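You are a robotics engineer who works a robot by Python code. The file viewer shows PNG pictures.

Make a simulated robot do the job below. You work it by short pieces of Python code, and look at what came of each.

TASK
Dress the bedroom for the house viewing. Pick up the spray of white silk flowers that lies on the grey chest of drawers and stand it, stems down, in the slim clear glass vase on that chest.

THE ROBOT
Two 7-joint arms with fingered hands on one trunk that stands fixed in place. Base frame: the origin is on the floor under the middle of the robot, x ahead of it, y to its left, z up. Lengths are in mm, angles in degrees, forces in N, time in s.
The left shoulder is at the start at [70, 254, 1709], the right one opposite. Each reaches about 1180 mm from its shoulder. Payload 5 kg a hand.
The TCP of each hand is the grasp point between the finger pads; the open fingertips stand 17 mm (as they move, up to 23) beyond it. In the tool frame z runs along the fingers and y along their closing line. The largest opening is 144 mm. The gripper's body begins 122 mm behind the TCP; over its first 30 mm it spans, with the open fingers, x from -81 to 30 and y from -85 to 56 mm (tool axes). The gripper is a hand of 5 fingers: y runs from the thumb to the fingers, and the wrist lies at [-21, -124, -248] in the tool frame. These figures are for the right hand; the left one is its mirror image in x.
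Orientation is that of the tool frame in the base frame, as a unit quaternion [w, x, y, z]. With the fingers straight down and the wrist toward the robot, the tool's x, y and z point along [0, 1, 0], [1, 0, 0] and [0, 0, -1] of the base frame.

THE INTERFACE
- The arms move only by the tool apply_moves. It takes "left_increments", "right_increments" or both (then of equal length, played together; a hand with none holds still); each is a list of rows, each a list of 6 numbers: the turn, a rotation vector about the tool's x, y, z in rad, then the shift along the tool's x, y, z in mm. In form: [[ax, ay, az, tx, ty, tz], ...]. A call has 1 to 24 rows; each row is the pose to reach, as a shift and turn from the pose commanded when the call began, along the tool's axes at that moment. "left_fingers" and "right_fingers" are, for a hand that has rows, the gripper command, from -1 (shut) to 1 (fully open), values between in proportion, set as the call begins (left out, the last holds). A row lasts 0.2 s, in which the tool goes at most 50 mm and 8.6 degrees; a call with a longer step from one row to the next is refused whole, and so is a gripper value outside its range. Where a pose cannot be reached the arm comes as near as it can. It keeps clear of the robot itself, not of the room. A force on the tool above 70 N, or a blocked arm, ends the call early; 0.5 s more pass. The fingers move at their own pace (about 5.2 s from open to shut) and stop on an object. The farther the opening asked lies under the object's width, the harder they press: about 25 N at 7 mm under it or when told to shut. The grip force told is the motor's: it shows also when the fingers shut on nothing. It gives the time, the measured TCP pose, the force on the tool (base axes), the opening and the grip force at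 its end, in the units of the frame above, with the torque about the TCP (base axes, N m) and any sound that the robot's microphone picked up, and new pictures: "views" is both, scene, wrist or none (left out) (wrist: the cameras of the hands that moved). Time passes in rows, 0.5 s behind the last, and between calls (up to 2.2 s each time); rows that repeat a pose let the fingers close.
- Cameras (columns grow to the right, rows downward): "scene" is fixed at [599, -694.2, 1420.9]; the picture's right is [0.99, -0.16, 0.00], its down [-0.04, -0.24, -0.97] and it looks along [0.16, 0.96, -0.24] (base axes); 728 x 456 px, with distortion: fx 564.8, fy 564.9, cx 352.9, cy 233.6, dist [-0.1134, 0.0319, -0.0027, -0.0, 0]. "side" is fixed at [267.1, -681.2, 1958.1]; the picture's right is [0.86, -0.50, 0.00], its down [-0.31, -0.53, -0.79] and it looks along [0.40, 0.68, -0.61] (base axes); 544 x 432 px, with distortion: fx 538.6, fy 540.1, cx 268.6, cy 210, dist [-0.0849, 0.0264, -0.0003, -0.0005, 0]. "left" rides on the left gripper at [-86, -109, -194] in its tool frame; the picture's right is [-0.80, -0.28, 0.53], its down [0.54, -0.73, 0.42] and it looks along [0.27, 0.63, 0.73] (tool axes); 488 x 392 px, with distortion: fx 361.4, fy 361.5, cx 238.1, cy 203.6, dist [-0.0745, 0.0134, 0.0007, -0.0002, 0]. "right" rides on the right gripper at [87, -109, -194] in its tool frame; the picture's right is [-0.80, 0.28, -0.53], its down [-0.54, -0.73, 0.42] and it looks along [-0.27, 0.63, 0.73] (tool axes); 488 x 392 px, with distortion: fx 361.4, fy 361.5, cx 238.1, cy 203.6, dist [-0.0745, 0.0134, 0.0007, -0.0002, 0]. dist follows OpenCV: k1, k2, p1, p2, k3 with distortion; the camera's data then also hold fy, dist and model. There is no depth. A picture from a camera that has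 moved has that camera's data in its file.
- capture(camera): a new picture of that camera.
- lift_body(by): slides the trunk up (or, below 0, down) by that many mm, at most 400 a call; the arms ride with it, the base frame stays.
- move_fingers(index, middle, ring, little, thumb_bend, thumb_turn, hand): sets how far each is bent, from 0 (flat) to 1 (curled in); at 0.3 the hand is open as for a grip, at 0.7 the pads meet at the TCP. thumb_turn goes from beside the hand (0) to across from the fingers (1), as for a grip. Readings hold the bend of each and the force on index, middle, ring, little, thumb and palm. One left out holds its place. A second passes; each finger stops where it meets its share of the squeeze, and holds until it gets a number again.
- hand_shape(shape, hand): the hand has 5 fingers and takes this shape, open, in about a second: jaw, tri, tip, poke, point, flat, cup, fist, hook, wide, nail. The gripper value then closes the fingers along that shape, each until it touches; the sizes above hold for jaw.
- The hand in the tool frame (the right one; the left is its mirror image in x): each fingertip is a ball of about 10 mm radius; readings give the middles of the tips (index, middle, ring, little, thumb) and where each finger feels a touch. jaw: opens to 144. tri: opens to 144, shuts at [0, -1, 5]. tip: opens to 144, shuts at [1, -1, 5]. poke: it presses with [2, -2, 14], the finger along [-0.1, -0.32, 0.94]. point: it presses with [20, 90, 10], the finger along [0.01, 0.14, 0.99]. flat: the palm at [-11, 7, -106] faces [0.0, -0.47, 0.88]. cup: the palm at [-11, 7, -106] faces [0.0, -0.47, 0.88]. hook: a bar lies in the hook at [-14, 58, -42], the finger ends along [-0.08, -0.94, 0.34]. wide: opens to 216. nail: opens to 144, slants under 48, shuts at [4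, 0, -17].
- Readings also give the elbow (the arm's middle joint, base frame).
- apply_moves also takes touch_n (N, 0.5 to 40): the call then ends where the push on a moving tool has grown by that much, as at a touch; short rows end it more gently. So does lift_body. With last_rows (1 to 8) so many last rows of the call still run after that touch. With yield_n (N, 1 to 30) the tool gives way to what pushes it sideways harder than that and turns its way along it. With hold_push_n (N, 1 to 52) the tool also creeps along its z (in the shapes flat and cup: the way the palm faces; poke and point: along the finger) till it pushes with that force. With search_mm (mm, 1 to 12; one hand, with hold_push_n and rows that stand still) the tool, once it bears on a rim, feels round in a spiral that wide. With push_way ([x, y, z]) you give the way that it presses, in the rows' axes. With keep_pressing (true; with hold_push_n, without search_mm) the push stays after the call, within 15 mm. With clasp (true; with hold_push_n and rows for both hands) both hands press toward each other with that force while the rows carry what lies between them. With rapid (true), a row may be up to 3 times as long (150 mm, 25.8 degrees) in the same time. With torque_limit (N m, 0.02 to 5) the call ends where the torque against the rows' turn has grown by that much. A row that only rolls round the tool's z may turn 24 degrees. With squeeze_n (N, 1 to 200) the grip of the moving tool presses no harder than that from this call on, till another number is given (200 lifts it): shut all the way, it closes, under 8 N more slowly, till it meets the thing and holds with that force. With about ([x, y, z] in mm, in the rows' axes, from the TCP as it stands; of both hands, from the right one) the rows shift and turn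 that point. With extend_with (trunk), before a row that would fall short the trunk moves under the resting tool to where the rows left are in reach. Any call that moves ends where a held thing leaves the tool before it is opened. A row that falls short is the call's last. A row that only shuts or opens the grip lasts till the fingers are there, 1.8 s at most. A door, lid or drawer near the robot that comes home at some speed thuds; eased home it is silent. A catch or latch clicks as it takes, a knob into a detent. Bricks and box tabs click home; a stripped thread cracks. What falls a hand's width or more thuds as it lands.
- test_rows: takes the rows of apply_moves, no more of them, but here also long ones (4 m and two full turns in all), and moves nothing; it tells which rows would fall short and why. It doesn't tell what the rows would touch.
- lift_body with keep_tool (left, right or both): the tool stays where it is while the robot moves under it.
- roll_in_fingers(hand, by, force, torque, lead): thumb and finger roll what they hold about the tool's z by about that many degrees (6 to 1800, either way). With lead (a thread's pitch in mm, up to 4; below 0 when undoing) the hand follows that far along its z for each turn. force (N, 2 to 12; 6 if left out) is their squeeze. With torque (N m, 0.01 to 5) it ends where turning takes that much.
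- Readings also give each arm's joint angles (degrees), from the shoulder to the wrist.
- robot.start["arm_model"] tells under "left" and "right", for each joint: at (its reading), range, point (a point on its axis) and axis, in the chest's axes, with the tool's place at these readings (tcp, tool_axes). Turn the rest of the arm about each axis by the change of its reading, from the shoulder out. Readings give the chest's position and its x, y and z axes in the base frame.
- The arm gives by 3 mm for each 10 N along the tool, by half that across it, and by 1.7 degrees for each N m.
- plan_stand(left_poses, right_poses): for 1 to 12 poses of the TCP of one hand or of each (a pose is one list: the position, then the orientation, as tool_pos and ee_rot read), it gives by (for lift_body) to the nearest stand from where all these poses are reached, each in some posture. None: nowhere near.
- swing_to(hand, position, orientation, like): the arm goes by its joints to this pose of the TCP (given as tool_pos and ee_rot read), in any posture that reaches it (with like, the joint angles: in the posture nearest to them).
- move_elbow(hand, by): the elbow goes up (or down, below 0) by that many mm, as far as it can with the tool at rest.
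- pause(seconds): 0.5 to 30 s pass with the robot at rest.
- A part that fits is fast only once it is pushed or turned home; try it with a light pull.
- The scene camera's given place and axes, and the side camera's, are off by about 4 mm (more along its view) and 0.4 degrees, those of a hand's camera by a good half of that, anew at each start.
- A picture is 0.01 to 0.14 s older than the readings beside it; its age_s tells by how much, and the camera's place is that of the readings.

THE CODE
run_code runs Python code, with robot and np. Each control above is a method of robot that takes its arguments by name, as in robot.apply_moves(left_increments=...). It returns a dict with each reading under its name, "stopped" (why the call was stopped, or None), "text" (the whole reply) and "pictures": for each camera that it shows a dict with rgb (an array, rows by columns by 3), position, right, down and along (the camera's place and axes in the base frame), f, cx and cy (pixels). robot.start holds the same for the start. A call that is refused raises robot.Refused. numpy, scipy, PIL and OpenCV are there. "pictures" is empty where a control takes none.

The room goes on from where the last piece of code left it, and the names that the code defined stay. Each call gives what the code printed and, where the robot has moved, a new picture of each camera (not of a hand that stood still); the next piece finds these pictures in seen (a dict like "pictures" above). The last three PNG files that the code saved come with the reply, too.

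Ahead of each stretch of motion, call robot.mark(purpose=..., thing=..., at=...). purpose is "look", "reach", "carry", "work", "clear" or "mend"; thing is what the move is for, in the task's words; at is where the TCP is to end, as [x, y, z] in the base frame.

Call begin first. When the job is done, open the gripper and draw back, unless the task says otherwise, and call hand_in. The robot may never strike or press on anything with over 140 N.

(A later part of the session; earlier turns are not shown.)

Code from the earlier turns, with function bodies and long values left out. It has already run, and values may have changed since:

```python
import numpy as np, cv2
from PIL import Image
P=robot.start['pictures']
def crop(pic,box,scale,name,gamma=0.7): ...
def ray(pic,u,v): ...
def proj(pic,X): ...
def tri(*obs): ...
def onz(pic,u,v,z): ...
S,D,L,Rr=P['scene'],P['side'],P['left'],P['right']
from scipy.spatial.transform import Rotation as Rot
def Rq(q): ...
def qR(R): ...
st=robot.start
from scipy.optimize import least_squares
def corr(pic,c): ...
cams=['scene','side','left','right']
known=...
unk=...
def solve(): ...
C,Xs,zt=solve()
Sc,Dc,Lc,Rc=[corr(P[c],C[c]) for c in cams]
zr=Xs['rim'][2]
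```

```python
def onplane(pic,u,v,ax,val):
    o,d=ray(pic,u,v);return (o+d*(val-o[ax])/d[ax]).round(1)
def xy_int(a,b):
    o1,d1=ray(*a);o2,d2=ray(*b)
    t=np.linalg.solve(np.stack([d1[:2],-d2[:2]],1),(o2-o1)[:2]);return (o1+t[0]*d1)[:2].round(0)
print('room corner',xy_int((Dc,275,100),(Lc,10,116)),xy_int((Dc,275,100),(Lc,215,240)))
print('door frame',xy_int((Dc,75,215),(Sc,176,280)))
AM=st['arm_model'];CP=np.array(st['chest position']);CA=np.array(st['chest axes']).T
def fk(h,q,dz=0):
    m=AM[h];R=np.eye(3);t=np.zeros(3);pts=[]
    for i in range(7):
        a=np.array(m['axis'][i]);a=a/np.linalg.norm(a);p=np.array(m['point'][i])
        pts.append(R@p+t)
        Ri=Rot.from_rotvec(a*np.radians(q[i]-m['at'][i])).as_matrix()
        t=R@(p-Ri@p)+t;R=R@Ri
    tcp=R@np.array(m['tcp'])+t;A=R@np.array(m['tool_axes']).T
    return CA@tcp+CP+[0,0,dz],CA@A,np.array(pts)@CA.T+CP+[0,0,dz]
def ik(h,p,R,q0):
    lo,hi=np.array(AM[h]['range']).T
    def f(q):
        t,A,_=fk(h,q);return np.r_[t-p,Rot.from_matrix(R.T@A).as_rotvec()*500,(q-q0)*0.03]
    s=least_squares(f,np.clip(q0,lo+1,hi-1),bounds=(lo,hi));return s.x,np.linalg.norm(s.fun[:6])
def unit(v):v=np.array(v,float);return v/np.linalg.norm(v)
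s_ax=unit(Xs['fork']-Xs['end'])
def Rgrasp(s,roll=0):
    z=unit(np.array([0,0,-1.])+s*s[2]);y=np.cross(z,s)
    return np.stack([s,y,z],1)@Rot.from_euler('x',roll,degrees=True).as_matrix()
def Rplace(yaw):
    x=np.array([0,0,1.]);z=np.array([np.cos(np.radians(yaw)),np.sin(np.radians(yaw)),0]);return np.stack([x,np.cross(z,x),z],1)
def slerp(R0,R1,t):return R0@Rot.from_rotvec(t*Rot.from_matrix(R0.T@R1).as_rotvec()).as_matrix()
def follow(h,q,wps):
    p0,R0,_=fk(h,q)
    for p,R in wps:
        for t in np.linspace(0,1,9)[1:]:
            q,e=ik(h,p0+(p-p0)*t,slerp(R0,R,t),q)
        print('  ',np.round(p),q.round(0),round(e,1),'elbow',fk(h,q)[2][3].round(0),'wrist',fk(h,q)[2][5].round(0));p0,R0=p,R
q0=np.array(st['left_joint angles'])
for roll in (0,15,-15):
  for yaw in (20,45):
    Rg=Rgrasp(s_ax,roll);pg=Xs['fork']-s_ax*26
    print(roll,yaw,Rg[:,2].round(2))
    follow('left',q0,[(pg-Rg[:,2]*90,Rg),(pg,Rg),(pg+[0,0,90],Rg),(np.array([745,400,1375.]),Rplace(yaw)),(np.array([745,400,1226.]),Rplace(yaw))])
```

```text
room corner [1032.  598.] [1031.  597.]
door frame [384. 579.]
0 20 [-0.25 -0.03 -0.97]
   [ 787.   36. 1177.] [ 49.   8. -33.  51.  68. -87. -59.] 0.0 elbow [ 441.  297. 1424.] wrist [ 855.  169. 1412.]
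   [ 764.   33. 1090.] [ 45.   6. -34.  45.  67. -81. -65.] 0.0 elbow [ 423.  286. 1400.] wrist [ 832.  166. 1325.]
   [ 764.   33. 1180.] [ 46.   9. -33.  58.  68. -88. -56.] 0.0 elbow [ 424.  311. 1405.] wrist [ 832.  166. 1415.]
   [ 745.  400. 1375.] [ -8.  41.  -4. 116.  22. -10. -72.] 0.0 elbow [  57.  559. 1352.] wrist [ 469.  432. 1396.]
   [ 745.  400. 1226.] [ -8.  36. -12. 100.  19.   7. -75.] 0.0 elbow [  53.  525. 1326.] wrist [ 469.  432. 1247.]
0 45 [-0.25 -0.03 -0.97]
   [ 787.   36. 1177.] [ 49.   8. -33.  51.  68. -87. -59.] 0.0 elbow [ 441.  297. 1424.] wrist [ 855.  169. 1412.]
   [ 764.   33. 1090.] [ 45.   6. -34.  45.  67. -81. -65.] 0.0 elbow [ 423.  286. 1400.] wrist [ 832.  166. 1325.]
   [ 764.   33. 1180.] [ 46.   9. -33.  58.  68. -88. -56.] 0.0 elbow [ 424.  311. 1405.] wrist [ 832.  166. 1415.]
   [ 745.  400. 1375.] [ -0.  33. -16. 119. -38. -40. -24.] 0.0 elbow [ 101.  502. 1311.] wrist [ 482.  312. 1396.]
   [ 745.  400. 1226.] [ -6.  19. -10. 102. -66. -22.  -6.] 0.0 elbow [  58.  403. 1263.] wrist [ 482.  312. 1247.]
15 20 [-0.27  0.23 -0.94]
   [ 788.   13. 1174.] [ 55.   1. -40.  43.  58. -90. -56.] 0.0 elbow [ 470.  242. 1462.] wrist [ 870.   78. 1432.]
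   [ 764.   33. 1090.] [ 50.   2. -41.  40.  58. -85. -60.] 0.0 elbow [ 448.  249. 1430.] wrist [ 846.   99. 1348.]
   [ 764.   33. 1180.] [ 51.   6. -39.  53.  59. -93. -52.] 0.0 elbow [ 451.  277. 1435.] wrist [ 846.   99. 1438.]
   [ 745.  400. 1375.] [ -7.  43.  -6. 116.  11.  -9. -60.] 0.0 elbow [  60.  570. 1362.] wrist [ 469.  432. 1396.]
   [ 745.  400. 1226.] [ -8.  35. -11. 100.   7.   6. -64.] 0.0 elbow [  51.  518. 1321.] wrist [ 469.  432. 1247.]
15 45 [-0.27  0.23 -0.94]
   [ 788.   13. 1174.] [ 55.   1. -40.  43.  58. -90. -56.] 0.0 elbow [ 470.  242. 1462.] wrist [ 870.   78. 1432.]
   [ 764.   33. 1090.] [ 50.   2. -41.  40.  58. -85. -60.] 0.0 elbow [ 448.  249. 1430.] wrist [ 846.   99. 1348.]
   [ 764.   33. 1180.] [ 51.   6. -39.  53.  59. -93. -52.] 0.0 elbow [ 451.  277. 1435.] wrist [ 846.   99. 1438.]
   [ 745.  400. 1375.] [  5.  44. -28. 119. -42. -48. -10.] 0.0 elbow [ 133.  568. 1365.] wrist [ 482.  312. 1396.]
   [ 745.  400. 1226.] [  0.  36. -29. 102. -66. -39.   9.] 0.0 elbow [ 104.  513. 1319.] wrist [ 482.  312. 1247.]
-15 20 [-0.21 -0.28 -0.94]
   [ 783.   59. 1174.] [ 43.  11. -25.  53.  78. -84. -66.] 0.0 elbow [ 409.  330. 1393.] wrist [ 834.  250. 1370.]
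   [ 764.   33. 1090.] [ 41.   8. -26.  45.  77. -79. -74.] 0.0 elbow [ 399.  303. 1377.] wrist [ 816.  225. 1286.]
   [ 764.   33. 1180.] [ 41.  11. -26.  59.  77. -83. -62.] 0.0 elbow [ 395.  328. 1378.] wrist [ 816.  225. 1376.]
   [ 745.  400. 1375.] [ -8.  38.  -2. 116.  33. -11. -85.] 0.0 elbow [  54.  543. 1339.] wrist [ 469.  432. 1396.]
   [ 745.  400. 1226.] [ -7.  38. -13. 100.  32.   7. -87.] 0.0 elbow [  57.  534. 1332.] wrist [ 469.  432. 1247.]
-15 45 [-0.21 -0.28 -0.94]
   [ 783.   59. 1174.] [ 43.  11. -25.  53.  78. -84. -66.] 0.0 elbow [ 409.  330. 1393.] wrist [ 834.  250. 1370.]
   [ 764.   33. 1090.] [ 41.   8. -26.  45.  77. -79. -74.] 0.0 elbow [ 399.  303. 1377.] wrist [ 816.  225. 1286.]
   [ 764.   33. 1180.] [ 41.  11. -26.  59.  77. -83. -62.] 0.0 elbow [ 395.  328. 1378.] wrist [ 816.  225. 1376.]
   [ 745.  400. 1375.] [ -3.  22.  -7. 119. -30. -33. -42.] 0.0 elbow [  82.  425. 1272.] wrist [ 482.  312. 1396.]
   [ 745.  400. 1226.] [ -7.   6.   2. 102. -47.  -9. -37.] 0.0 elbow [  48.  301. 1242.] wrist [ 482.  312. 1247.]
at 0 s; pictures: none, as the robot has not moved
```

```python
cur={'p':np.array(st['left_tool_pos']),'R':Rq(st['left_ee_rot'])}
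def rows_for(poses):
    return [list(map(float,np.r_[Rot.from_matrix(cur['R'].T@R).as_rotvec(),cur['R'].T@(p-cur['p'])])) for p,R in poses]
def steps(poses):
    pp=[(cur['p'],cur['R'])]+list(poses)
    return max(np.linalg.norm(a[0]-b[0]) for a,b in zip(pp,pp[1:])),max(np.degrees(Rot.from_matrix(a[1].T@b[1]).magnitude()) for a,b in zip(pp,pp[1:]))
def go(poses,**kw):
    r=robot.apply_moves(left_increments=rows_for(poses),**kw)
    if r['stopped']: cur['p'],cur['R']=np.array(r['left_tool_pos']),Rq(r['left_ee_rot'])
    else: cur['p'],cur['R']=poses[-1]
    show(r);return r
def show(r):
    print('\n'.join(l for l in r['text'].split('\n') if not l.startswith('right_')));print('stopped',r['stopped'])
def sm(t):t=np.clip(t,0,1);return t*t*(3-2*t)
def bez(Ps,t):
    Ps=[np.array(p,float) for p in Ps]
    while len(Ps)>1:Ps=[a+(b-a)*t for a,b in zip(Ps,Ps[1:])]
    return Ps[0]
Rg=Rgrasp(s_ax,0);pg=Xs['fork']-s_ax*26-Rg[:,2]*4
pre=pg-Rg[:,2]*85
N=16
path=[(bez([cur['p'],[750,200,1320],pre-Rg[:,2]*70,pre],sm(t)),slerp(cur['R'],Rg,sm(t)*0.6+0.4*t**1.3)) for t in np.linspace(0,1,N+1)[1:]]
print(steps(path))
q=q0.copy()
for p,R in path:
    q,e=ik('left',p,R,q);print(p.round(0),q.round(0),fk('left',q)[2][3].round(0))
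print(robot.test_rows(left_increments=rows_for(path)))
```

```text
(np.float64(46.313555041214855), np.float64(7.0052306113173834))
[ 727.  405. 1320.] [ 21.  40.  -9. 109.  36. -84.  18.] [ 232.  549. 1381.]
[ 729.  385. 1320.] [ 22.  39. -10. 109.  37. -84.  16.] [ 240.  543. 1380.]
[ 733.  355. 1318.] [ 24.  37. -12. 108.  38. -84.  14.] [ 253.  532. 1377.]
[ 739.  317. 1315.] [ 26.  35. -15. 107.  39. -84.  12.] [ 269.  517. 1374.]
[ 746.  274. 1309.] [ 28.  33. -18. 105.  41. -84.   8.] [ 288.  497. 1371.]
[ 754.  229. 1300.] [ 31.  30. -21. 102.  43. -83.   4.] [ 308.  474. 1369.]
[ 763.  185. 1288.] [ 33.  26. -24.  98.  45. -83.  -1.] [ 328.  450. 1369.]
[ 772.  145. 1274.] [ 35.  23. -26.  93.  48. -81.  -7.] [ 347.  425. 1370.]
[ 779.  110. 1257.] [ 37.  20. -28.  87.  51. -81. -14.] [ 364.  401. 1373.]
[ 785.   82. 1240.] [ 39.  17. -30.  81.  55. -80. -21.] [ 380.  378. 1378.]
[ 788.   62. 1224.] [ 41.  15. -31.  75.  58. -80. -29.] [ 393.  358. 1385.]
[ 790.   48. 1208.] [ 43.  13. -32.  69.  61. -81. -37.] [ 406.  341. 1392.]
[ 789.   40. 1195.] [ 45.  11. -32.  63.  64. -82. -44.] [ 416.  327. 1400.]
[ 788.   37. 1185.] [ 46.  10. -33.  58.  66. -84. -50.] [ 426.  315. 1408.]
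[ 787.   36. 1178.] [ 48.   9. -33.  54.  67. -85. -55.] [ 434.  306. 1416.]
[ 786.   36. 1176.] [ 49.   8. -33.  51.  68. -87. -59.] [ 441.  299. 1424.]
{'stopped': None, 'text': 'every row is in reach\nleft fingertips at the last pose, as now bent (base frame): [[783.0, -46.0, 1176.0], [807.0, -44.0, 1168.0], [830.0, -43.0, 1168.0], [858.0, -37.0, 1188.0], [774.0, 118.0, 1175.0]]', 'every row is in reach': '', 'left fingertips at the last pose, as now bent (base frame)': [[783.0, -46.0, 1176.0], [807.0, -44.0, 1168.0], [830.0, -43.0, 1168.0], [858.0, -37.0, 1188.0], [774.0, 118.0, 1175.0]], 'pictures': {}}
at 0 s; pictures: scene, side
```

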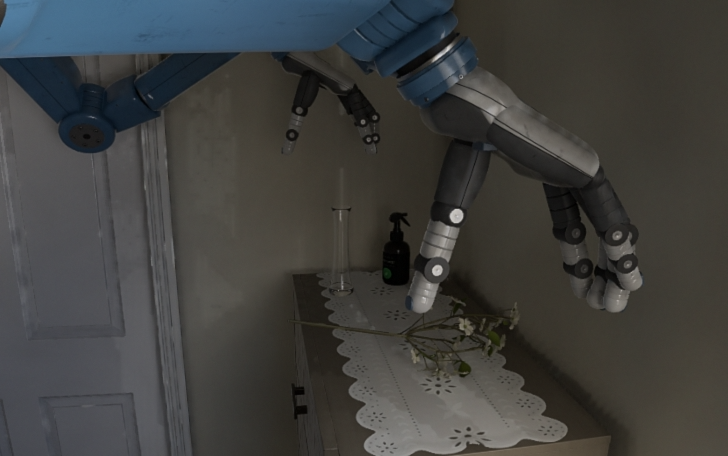

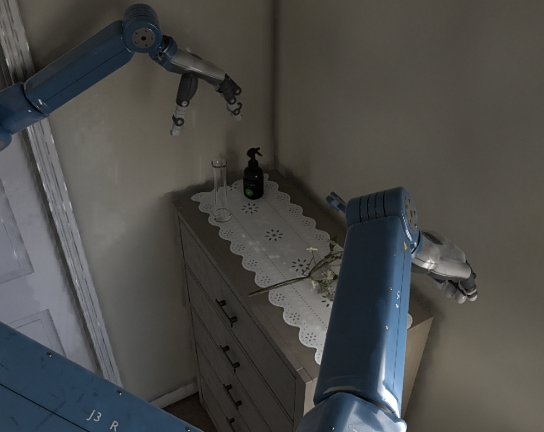

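```python
robot.mark(purpose='reach',thing='spray of white silk flowers',at=[float(v) for v in pg])
robot.hand_shape(shape='tri',hand='left')
r1=go(path,left_fingers=-0.25)
```

```text
time_s: 5.5
left_tool_pos: [783.4, 36.8, 1177.4]
left_ee_rot: [0.007, 0.99, 0.055, -0.126]
left_force: [-0.7, 0.4, 0.4]
left_torque: [0.01, -0.06, 0.03]
left_opening: 53.9
left_finger_force: 0.1
left_shape: tri
left_bend: [0.55, 0.55, 0.95, 0.96, 0.55, 1.0]
left_finger forces: [0.1, 0.0, 0.0, 0.0, 0.1, 0.0]
left_fingertips: [[-11.8, 36.7, 5.8], [13.4, 37.1, 5.6], [34.7, -10.4, -78.2], [52.0, -12.3, -88.0], [-0.3, -38.9, 4.3]]
left_joint angles: [47.9, 10.0, -35.3, 55.5, 70.4, -86.5, -56.8]
left_elbow: [432.9, 318.1, 1418.4]
left joints allow a turn about the tool's z of: [30.0, -160.0]
trunk travel left (down, up): [-806.0, 134.0]
chest position: [9.6, -2.0, 1708.0]
chest axes: [[1.0, 0.0, -0.0065], [0.0, 1.0, 0.0012], [0.0065, -0.0012, 1.0]]
stopped None
at 5 s; pictures: scene, left, side
```

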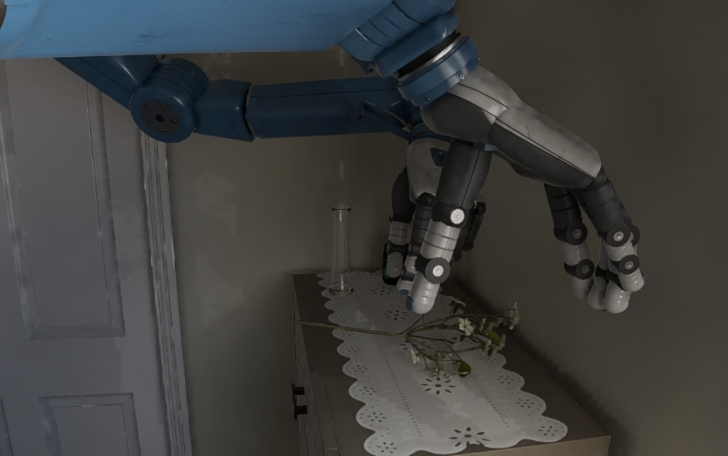

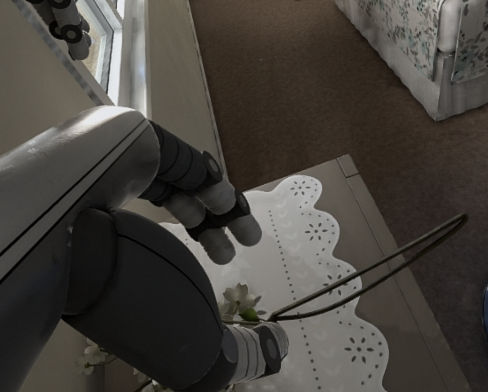

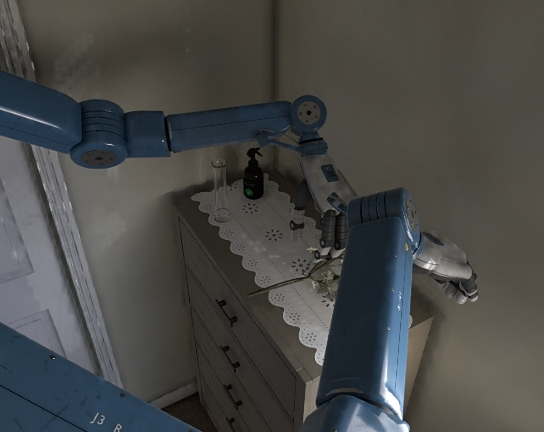

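```python
L1=seen['left'];S1=seen['scene'];D1=seen['side']
L1c=corr(L1,C['left'])
print(proj(L1c,[Xs['end'],Xs['fork']]))
crop(L1,(240,195,480,345),5,'a.png',0.6)
crop(L1,(255,270,365,340),11,'b.png',0.7)
crop(S1,(280,305,420,350),10,'c.png',0.7)
```

```text
[[463.98823227 213.96195789]
 [270.47499824 323.75687048]]
at 5 s; pictures: a.png, b.png, c.png
```

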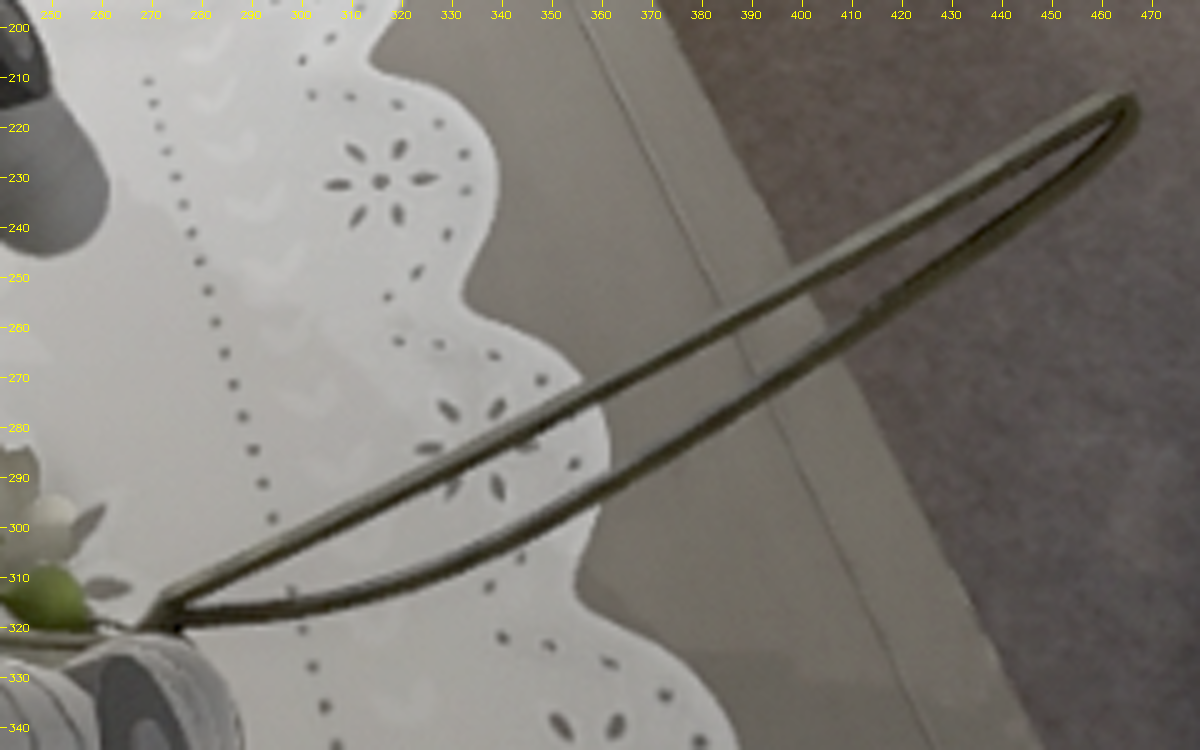

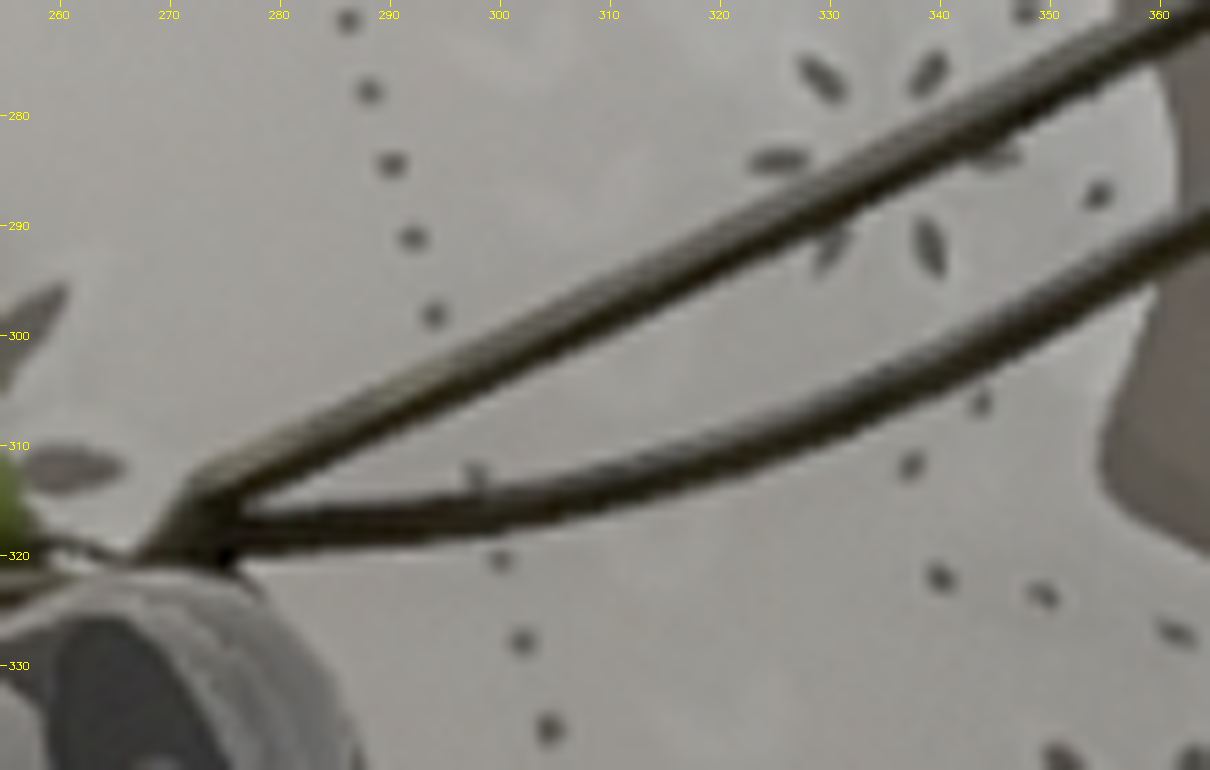

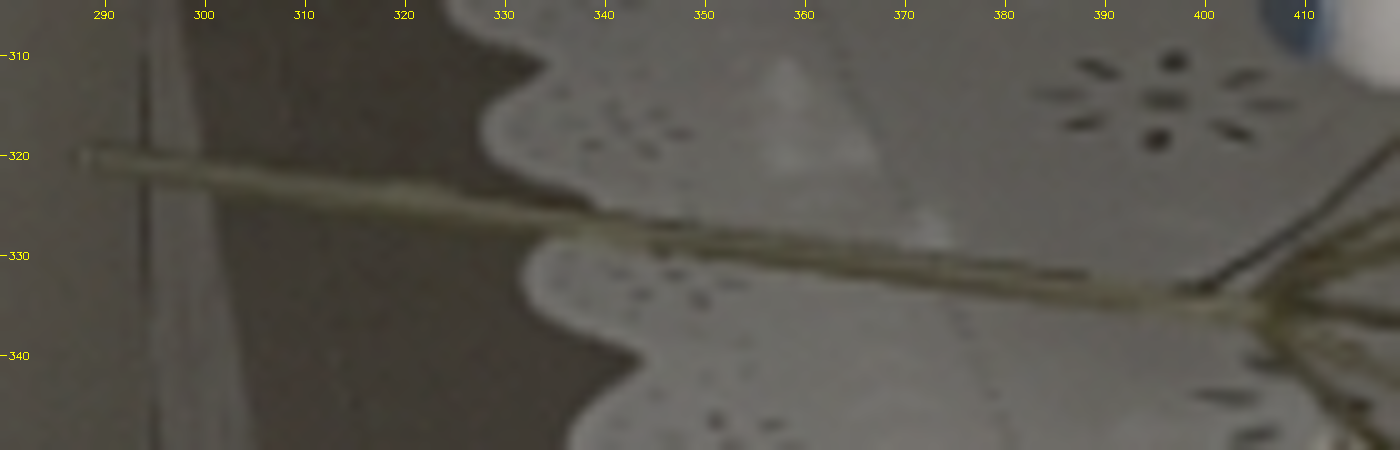

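```python
unk['end']=(0,[('scene',S,288,320),('side',D,247.5,295),('left',L1,465.5,215.5)])
unk['fork']=(0,[('scene',S,405.5,335.8),('side',D,308.3,276.2),('left',L1,272.5,317)])
# small lace rosettes seen by the hand camera
for uv in [(315.8,230.8),(336.5,284),(359,348)]:
    p=onz(L1c,*uv,zt);print(p,proj(Sc,p).round(1),proj(Dc,p).round(1))
crop(S,(335,355,405,456),9,'a.png')
crop(L1,(270,140,400,392),4,'b.png')
crop(D,(240,265,330,360),10,'c.png')
```

```text
[ 723.6  -71.4 1023.2] [[375.2 416.4]] [[309.6 336.5]]
[ 723.1   -3.8 1023.2] [[365.4 390.3]] [[292.9 316.1]]
[ 724.4   62.1 1023.2] [[358.5 368.4]] [[278.4 297.2]]
at 5 s; pictures: a.png, b.png, c.png
```

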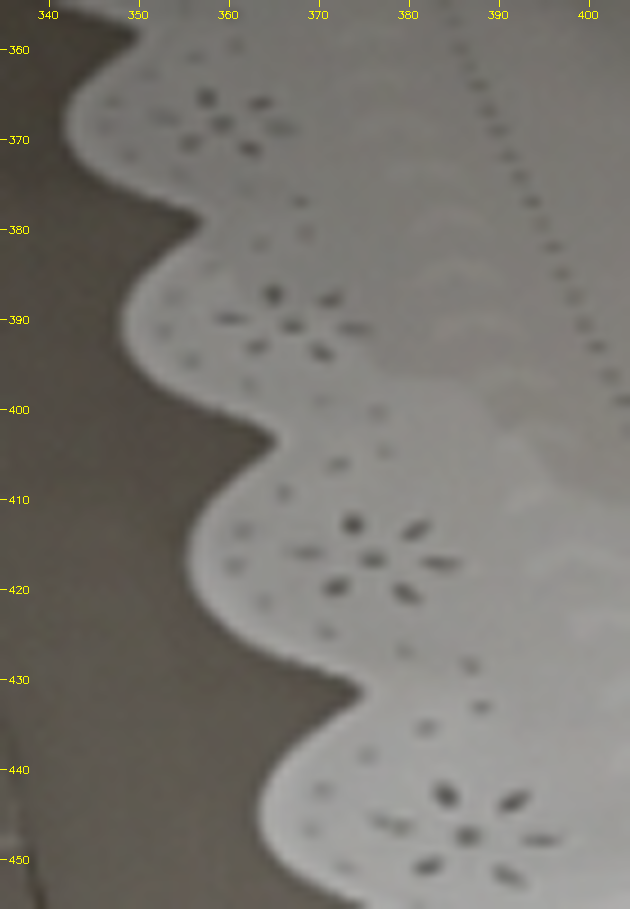

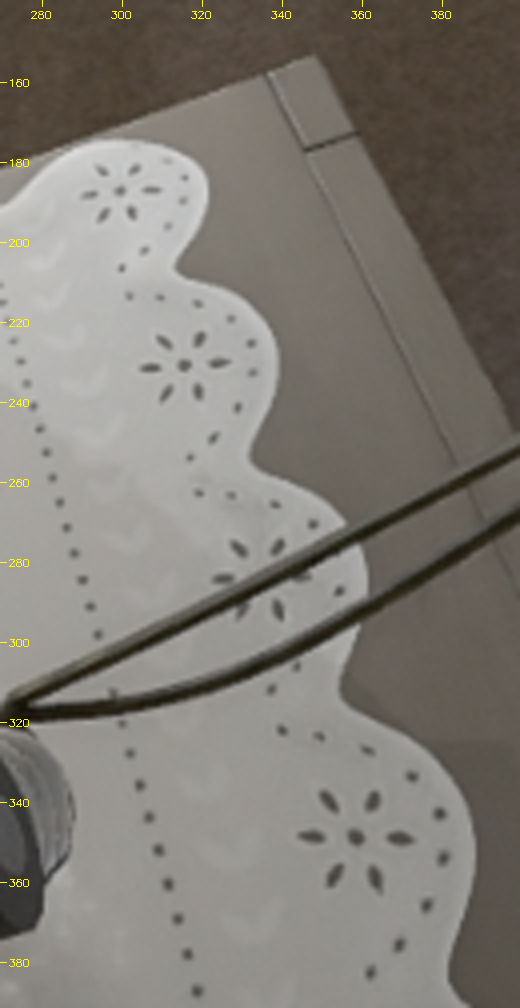

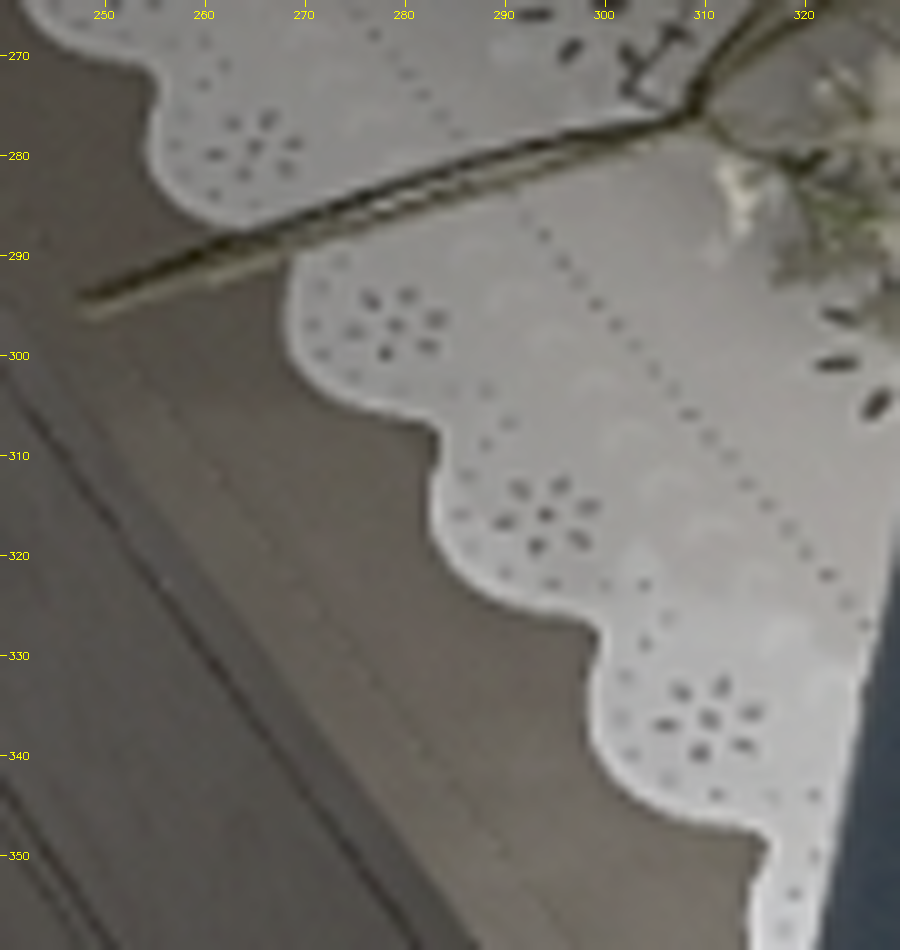

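```python
unk['f1']=(1,[('scene',S,386.6,447.3),('left',L1,299.6,187.2)])
unk['f2']=(1,[('scene',S,376,416.7),('side',D,310.5,336.5),('left',L1,315.8,230.8)])
unk['f4']=(1,[('scene',S,359.2,368.3),('side',D,279.1,297.1),('left',L1,358.6,348.8)])
C,Xs,zt=solve()
Sc,Dc,L1c=corr(S,C['scene']),corr(D,C['side']),corr(L1,C['left'])
def curve3(pa,uvs,pb,poly):
    poly=np.array(poly,float);out=[]
    for uv in uvs:
        o,d=ray(pa,*uv);ts=np.arange(200,420,.1);X=o+ts[:,None]*d;w=proj(pb,X)
        e=np.abs(w[:,1]-np.interp(w[:,0],poly[:,0],poly[:,1]));out.append(X[e.argmin()])
    return np.array(out)
A=curve3(L1c,[(280,310.7),(300,301.3),(320,291.7),(360,272),(400,250),(440,226.5),(462,215)],Sc,[(288,320.3),(340,327.8),(370,331.8),(405,336)])
B=curve3(L1c,[(280,318),(290,317.3),(300,316),(320,311),(340,302.5),(360,291.5),(400,266),(440,238.5),(464,219)],Sc,[(288,320),(320,323.8),(350,327.7),(370,330.1),(385,332.2),(405,335.5)])
s_ax=unit(Xs['fork']-Xs['end']);Rg=Rgrasp(s_ax,0)
print(((A-Xs['fork'])@Rg).round(1));print(((B-Xs['fork'])@Rg).round(1))
print(proj(Dc,A).round(1),proj(Dc,B).round(1))
R=Rq(r1['left_ee_rot']);T=np.array(r1['left_fingertips'])@R.T+r1['left_tool_pos'];print(proj(L1c,T))
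crop(L1,(180,180,310,385),5,'a.png')
```

```text
cost 9.771912316865771 123 top 1022.8787349914766
scene [ 0.01 -0.44 -0.05 -2.97 -1.51 -1.35]
side [-0.06 -0.14 -0.03 -0.37 -0.06  2.67]
left [ 0.06  0.01 -0.01 -0.76 -0.77 -0.39]
right [ 0.17  0.07  0.14  0.15 -2.22  2.92]
r2 [ 829.6  263.2 1022.9]
r1 [ 830.8  397.8 1022.8]
r5 [ 825.2 -133.  1023. ]
s1 [ 927.6 -141.7 1022.9]
s2 [ 928.   -74.7 1022.8]
corner [ 999.5 -165.3 1021.6]
rim [ 745.3  400.6 1200.6]
fork [ 787.    32.2 1085.6]
end [ 620.6   18.5 1126.4]
f1 [ 724.  -138.4 1022.9]
f2 [ 724.7  -71.7 1022.9]
f4 [ 725.9   62.8 1022.9]
[[-8.500e+00  2.000e+00 -1.000e-01]
 [-2.800e+01  1.400e+00  3.000e-01]
 [-4.700e+01  1.000e+00  6.000e-01]
 [-8.330e+01  3.000e-01  1.000e+00]
 [-1.185e+02  8.000e-01  6.000e-01]
 [-1.526e+02  1.900e+00 -1.000e-01]
 [-1.701e+02  1.600e+00 -1.000e-01]]
[[  -5.9   -3.4    0.9]
 [ -14.3   -6.5    1.6]
 [ -22.7   -9.     2.3]
 [ -39.9  -12.4    3.3]
 [ -57.7  -13.4    3.8]
 [ -75.9  -12.8    3.8]
 [-112.2   -9.7    2.8]
 [-147.7   -5.7    1.7]
 [-169.6   -1.6    0.6]]
[[306.8 277.9]
 [300.1 279.8]
 [293.5 281.8]
 [280.4 285.6]
 [267.7 289.4]
 [255.2 293.3]
 [248.4 295.3]] [[306.1 276.6]
 [302.4 276.9]
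 [298.9 277.3]
 [292.  278.5]
 [285.6 280.2]
 [279.4 282.3]
 [267.1 286.6]
 [255.  291.3]
 [247.7 294.5]]
[[247.20006966 230.43851488]
 [219.26942643 247.8776418 ]
 [114.15905415 289.38137551]
 [ 75.1993079  303.90884078]
 [268.27174006 337.92577315]]
at 5 s; pictures: a.png
```

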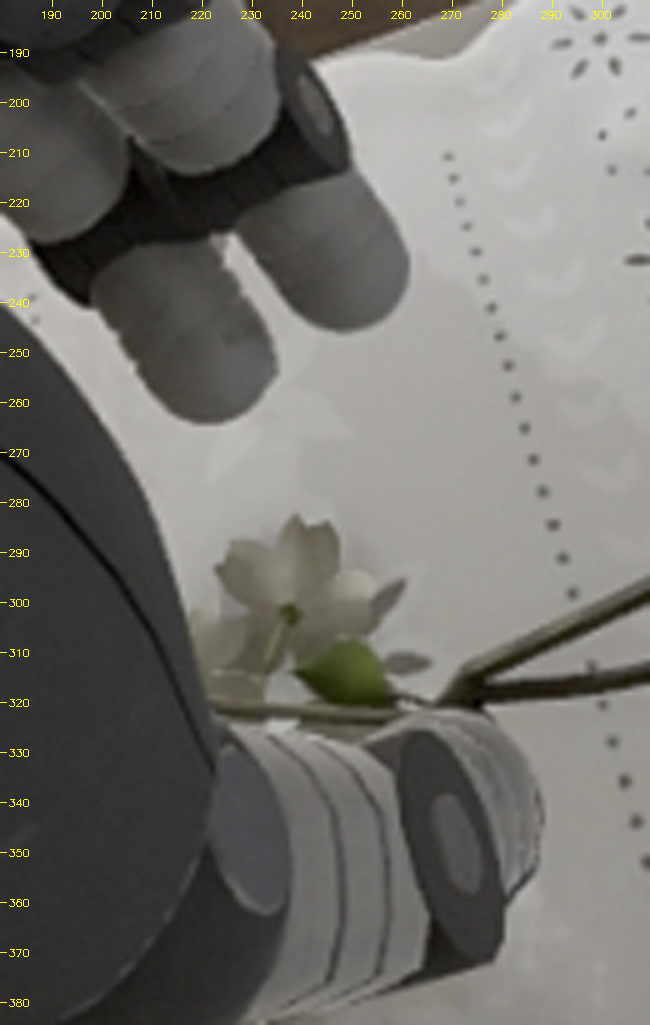

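```python
np.set_printoptions(suppress=True)
mid=Xs['fork']+Rg@np.array([-24,-4,1.3])
Rg2=Rgrasp(s_ax,-11)
pg=mid-Rg2[:,2]*4.5
for nm,X in [('twig',tri((Sc,399,333.5),(Dc,302.3,273.5))[0]),('bl1',np.array([832.8,94.3,1098.7])),('bl2',tri((Sc,414.5,355),(Dc,313.5,284))[0])]:
    print(nm,((X-pg)@Rg2).round(1))
p0,R0=cur['p'],cur['R']
path=[(bez([p0,pg-Rg2[:,2]*45,pg],sm(t)),slerp(R0,Rg2,sm(t*1.3))) for t in np.linspace(0,1,8)[1:]]
print(pg,steps(path))
robot.mark(purpose='reach',thing='spray of white silk flowers',at=[float(v) for v in pg])
r2=go(path,left_fingers=-0.45)
```

```text
twig [ 23.3 -18.1   6.2]
bl1 [ 70.2 -48.2 -31.5]
bl2 [46.6 -1.1 31.7]
[ 764.08444217   35.16228095 1094.28756197] (np.float64(18.051094314881816), np.float64(2.939492961070011))
time_s: 8.0
left_tool_pos: [761.3, 34.4, 1094.2]
left_ee_rot: [0.098, 0.987, 0.052, -0.115]
left_force: [-0.3, 1.0, -0.6]
left_torque: [0.01, -0.01, 0.04]
left_opening: 40.7
left_finger_force: 0.0
left_shape: tri
left_bend: [0.59, 0.59, 0.95, 0.96, 0.59, 1.0]
left_finger forces: [0.1, 0.0, 0.1, 0.0, 0.1, 0.0]
left_fingertips: [[-12.0, 30.9, 5.1], [12.6, 30.2, 5.8], [35.8, -9.8, -78.5], [51.3, -11.2, -86.7], [-0.3, -31.1, 4.4]]
left_joint angles: [41.0, 9.6, -30.3, 50.5, 75.5, -80.0, -69.9]
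left_elbow: [397.4, 316.8, 1379.0]
left joints allow a turn about the tool's z of: [20.0, -190.0]
trunk travel left (down, up): [-806.0, 134.0]
chest position: [9.2, -1.8, 1708.0]
chest axes: [[1.0, 0.0, -0.0063], [0.0, 1.0, 0.001], [0.0063, -0.001, 1.0]]
stopped None
at 8 s; pictures: scene, left, side
```

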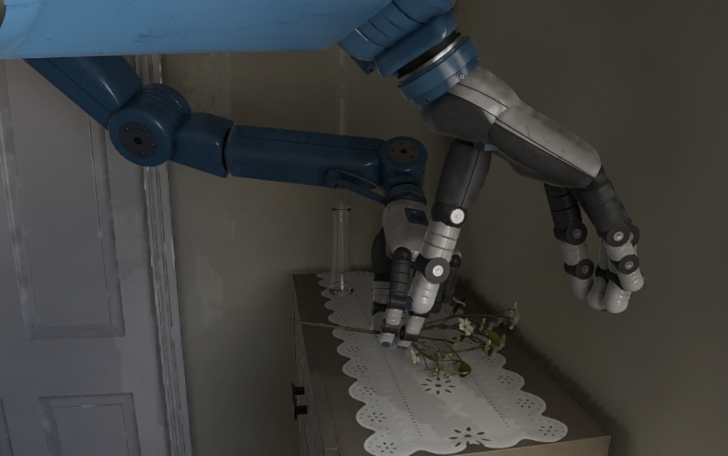

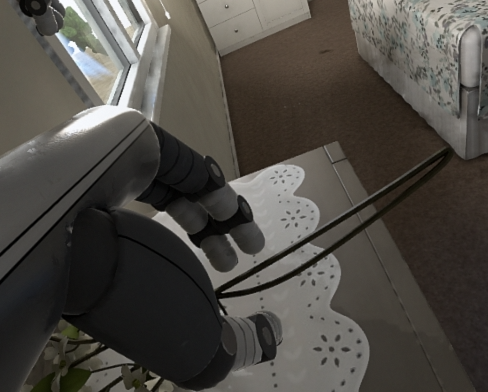

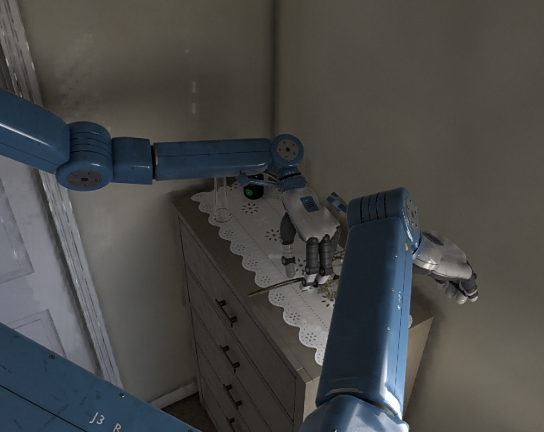

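```python
L2,S2,D2=seen['left'],seen['scene'],seen['side'];L2c=corr(L2,C['left'])
def tool(r):return np.array(r['left_tool_pos']),Rq(r['left_ee_rot'])
p,R=tool(r2)
print(((A-p)@R).round(1)[:3],((B-p)@R).round(1)[:4])
T=np.array(r2['left_fingertips'])@R.T+p
def over(pic,picc,box,scale,name,pts,gamma=0.7):
    crop(pic,box,scale,name,gamma);im=np.array(Image.open(name))
    for u,v in proj(picc,pts):
        cv2.circle(im,(int((u-box[0]+.5)*scale),int((v-box[1]+.5)*scale)),2,(255,0,0),-1)
    Image.fromarray(im).save(name)
pts=np.vstack([A,B,T[[0,1,4]]])
over(L2,L2c,(190,130,470,370),4,'a.png',pts)
over(S2,Sc,(340,290,450,370),10,'b.png',pts)
over(D2,Dc,(260,240,345,305),12,'c.png',pts)
```

```text
[[ 18.2   5.8   3.4]
 [ -1.3   5.2   3.7]
 [-20.2   4.7   3.9]] [[ 20.8   0.3   3.4]
 [ 12.4  -2.8   3.5]
 [  4.   -5.5   3.7]
 [-13.1  -9.    4.1]]
at 8 s; pictures: a.png, b.png, c.png
```

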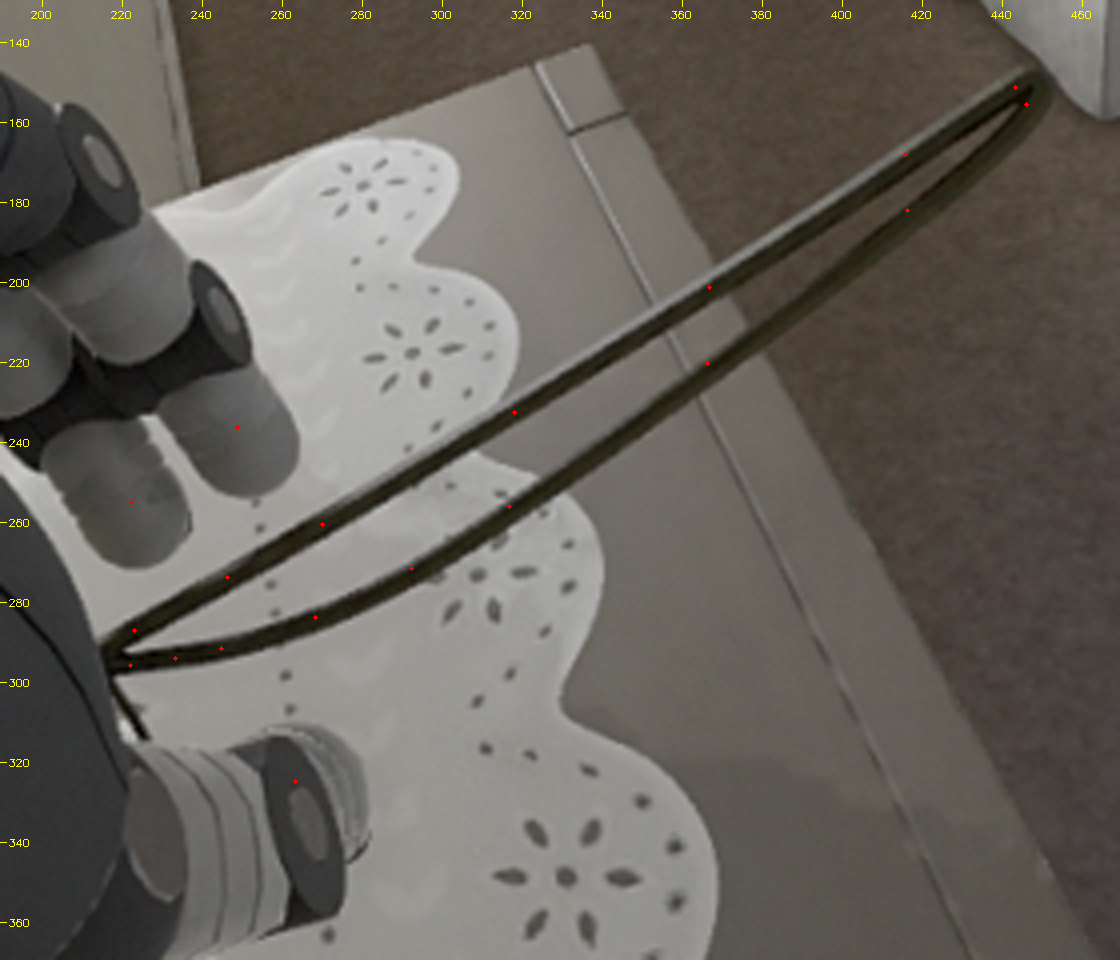

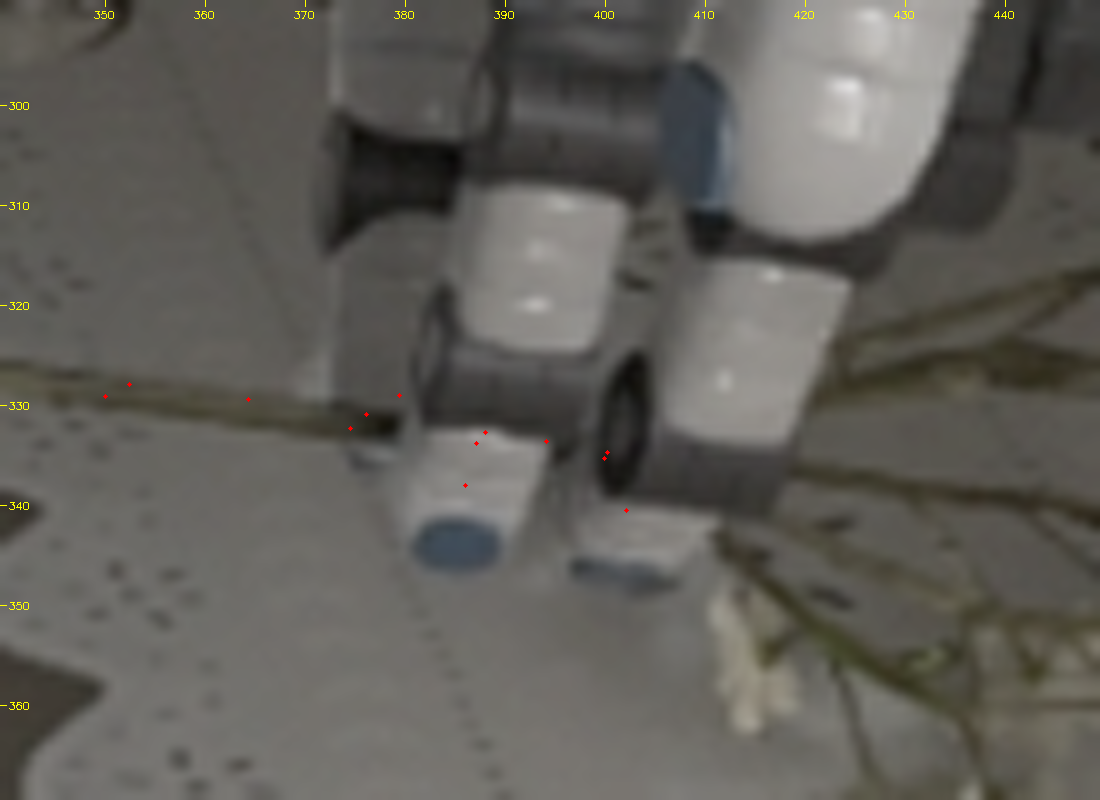

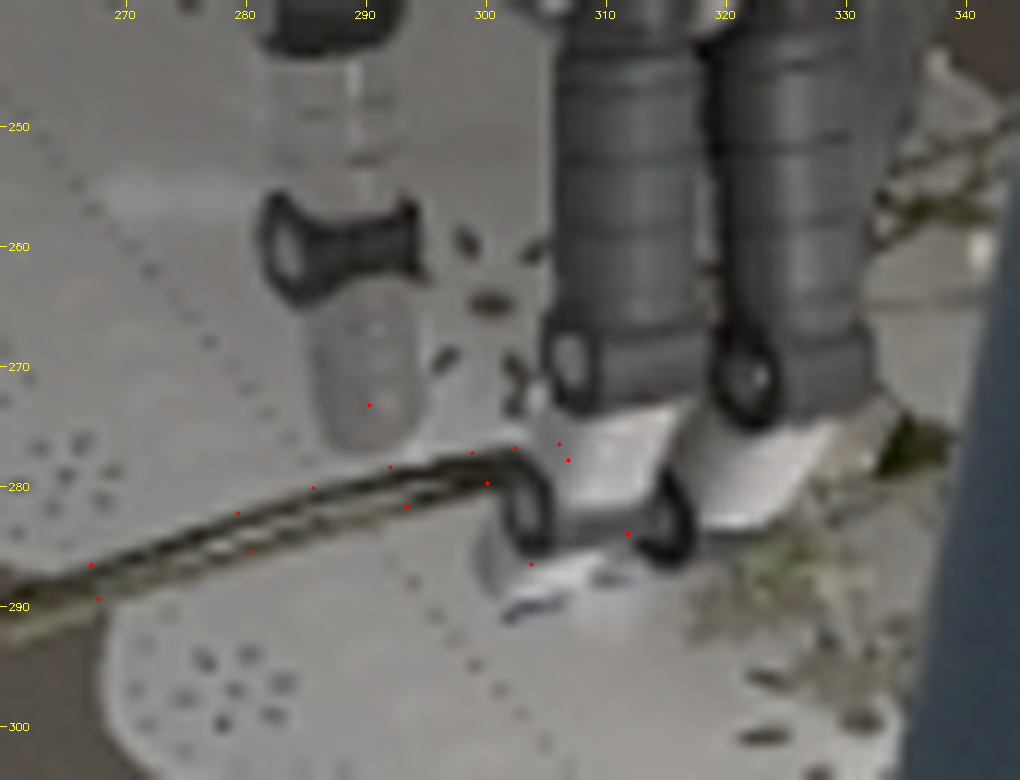

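```python
r3=go([(cur['p'],cur['R'])],left_fingers=-1,squeeze_n=10)
```

```text
time_s: 10.5
left_tool_pos: [761.5, 34.4, 1094.3]
left_ee_rot: [0.098, 0.987, 0.052, -0.115]
left_force: [1.1, -0.8, -0.3]
left_mean force: [-0.06, 0.13, -0.01]
left_torque: [0.02, -0.01, -0.03]
left_opening: 9.6
left_finger_force: 10.1
left_shape: tri
left_bend: [0.69, 0.69, 0.98, 1.0, 0.66, 1.0]
left_finger forces: [4.7, 3.8, 0.0, 0.1, 9.0, 0.1]
left_fingertips: [[-11.8, 9.9, 5.5], [12.4, 13.7, 4.6], [35.1, -9.5, -85.9], [50.9, -9.4, -94.0], [-0.4, -18.5, 4.0]]
left_touch: [[-12.3, 3.4, 2.7], [12.0, 4.9, 1.6], -, -, [-1.5, -10.6, 4.9]]
left_joint angles: [41.0, 9.6, -30.3, 50.5, 75.6, -80.0, -70.0]
left_elbow: [398.3, 314.8, 1378.7]
left joints allow a turn about the tool's z of: [20.0, -190.0]
trunk travel left (down, up): [-806.0, 134.0]
chest position: [9.2, -1.8, 1708.0]
chest axes: [[1.0, 0.0, -0.0063], [0.0, 1.0, 0.001], [0.0063, -0.001, 1.0]]
stopped None
at 11 s; pictures: scene, left, side
```

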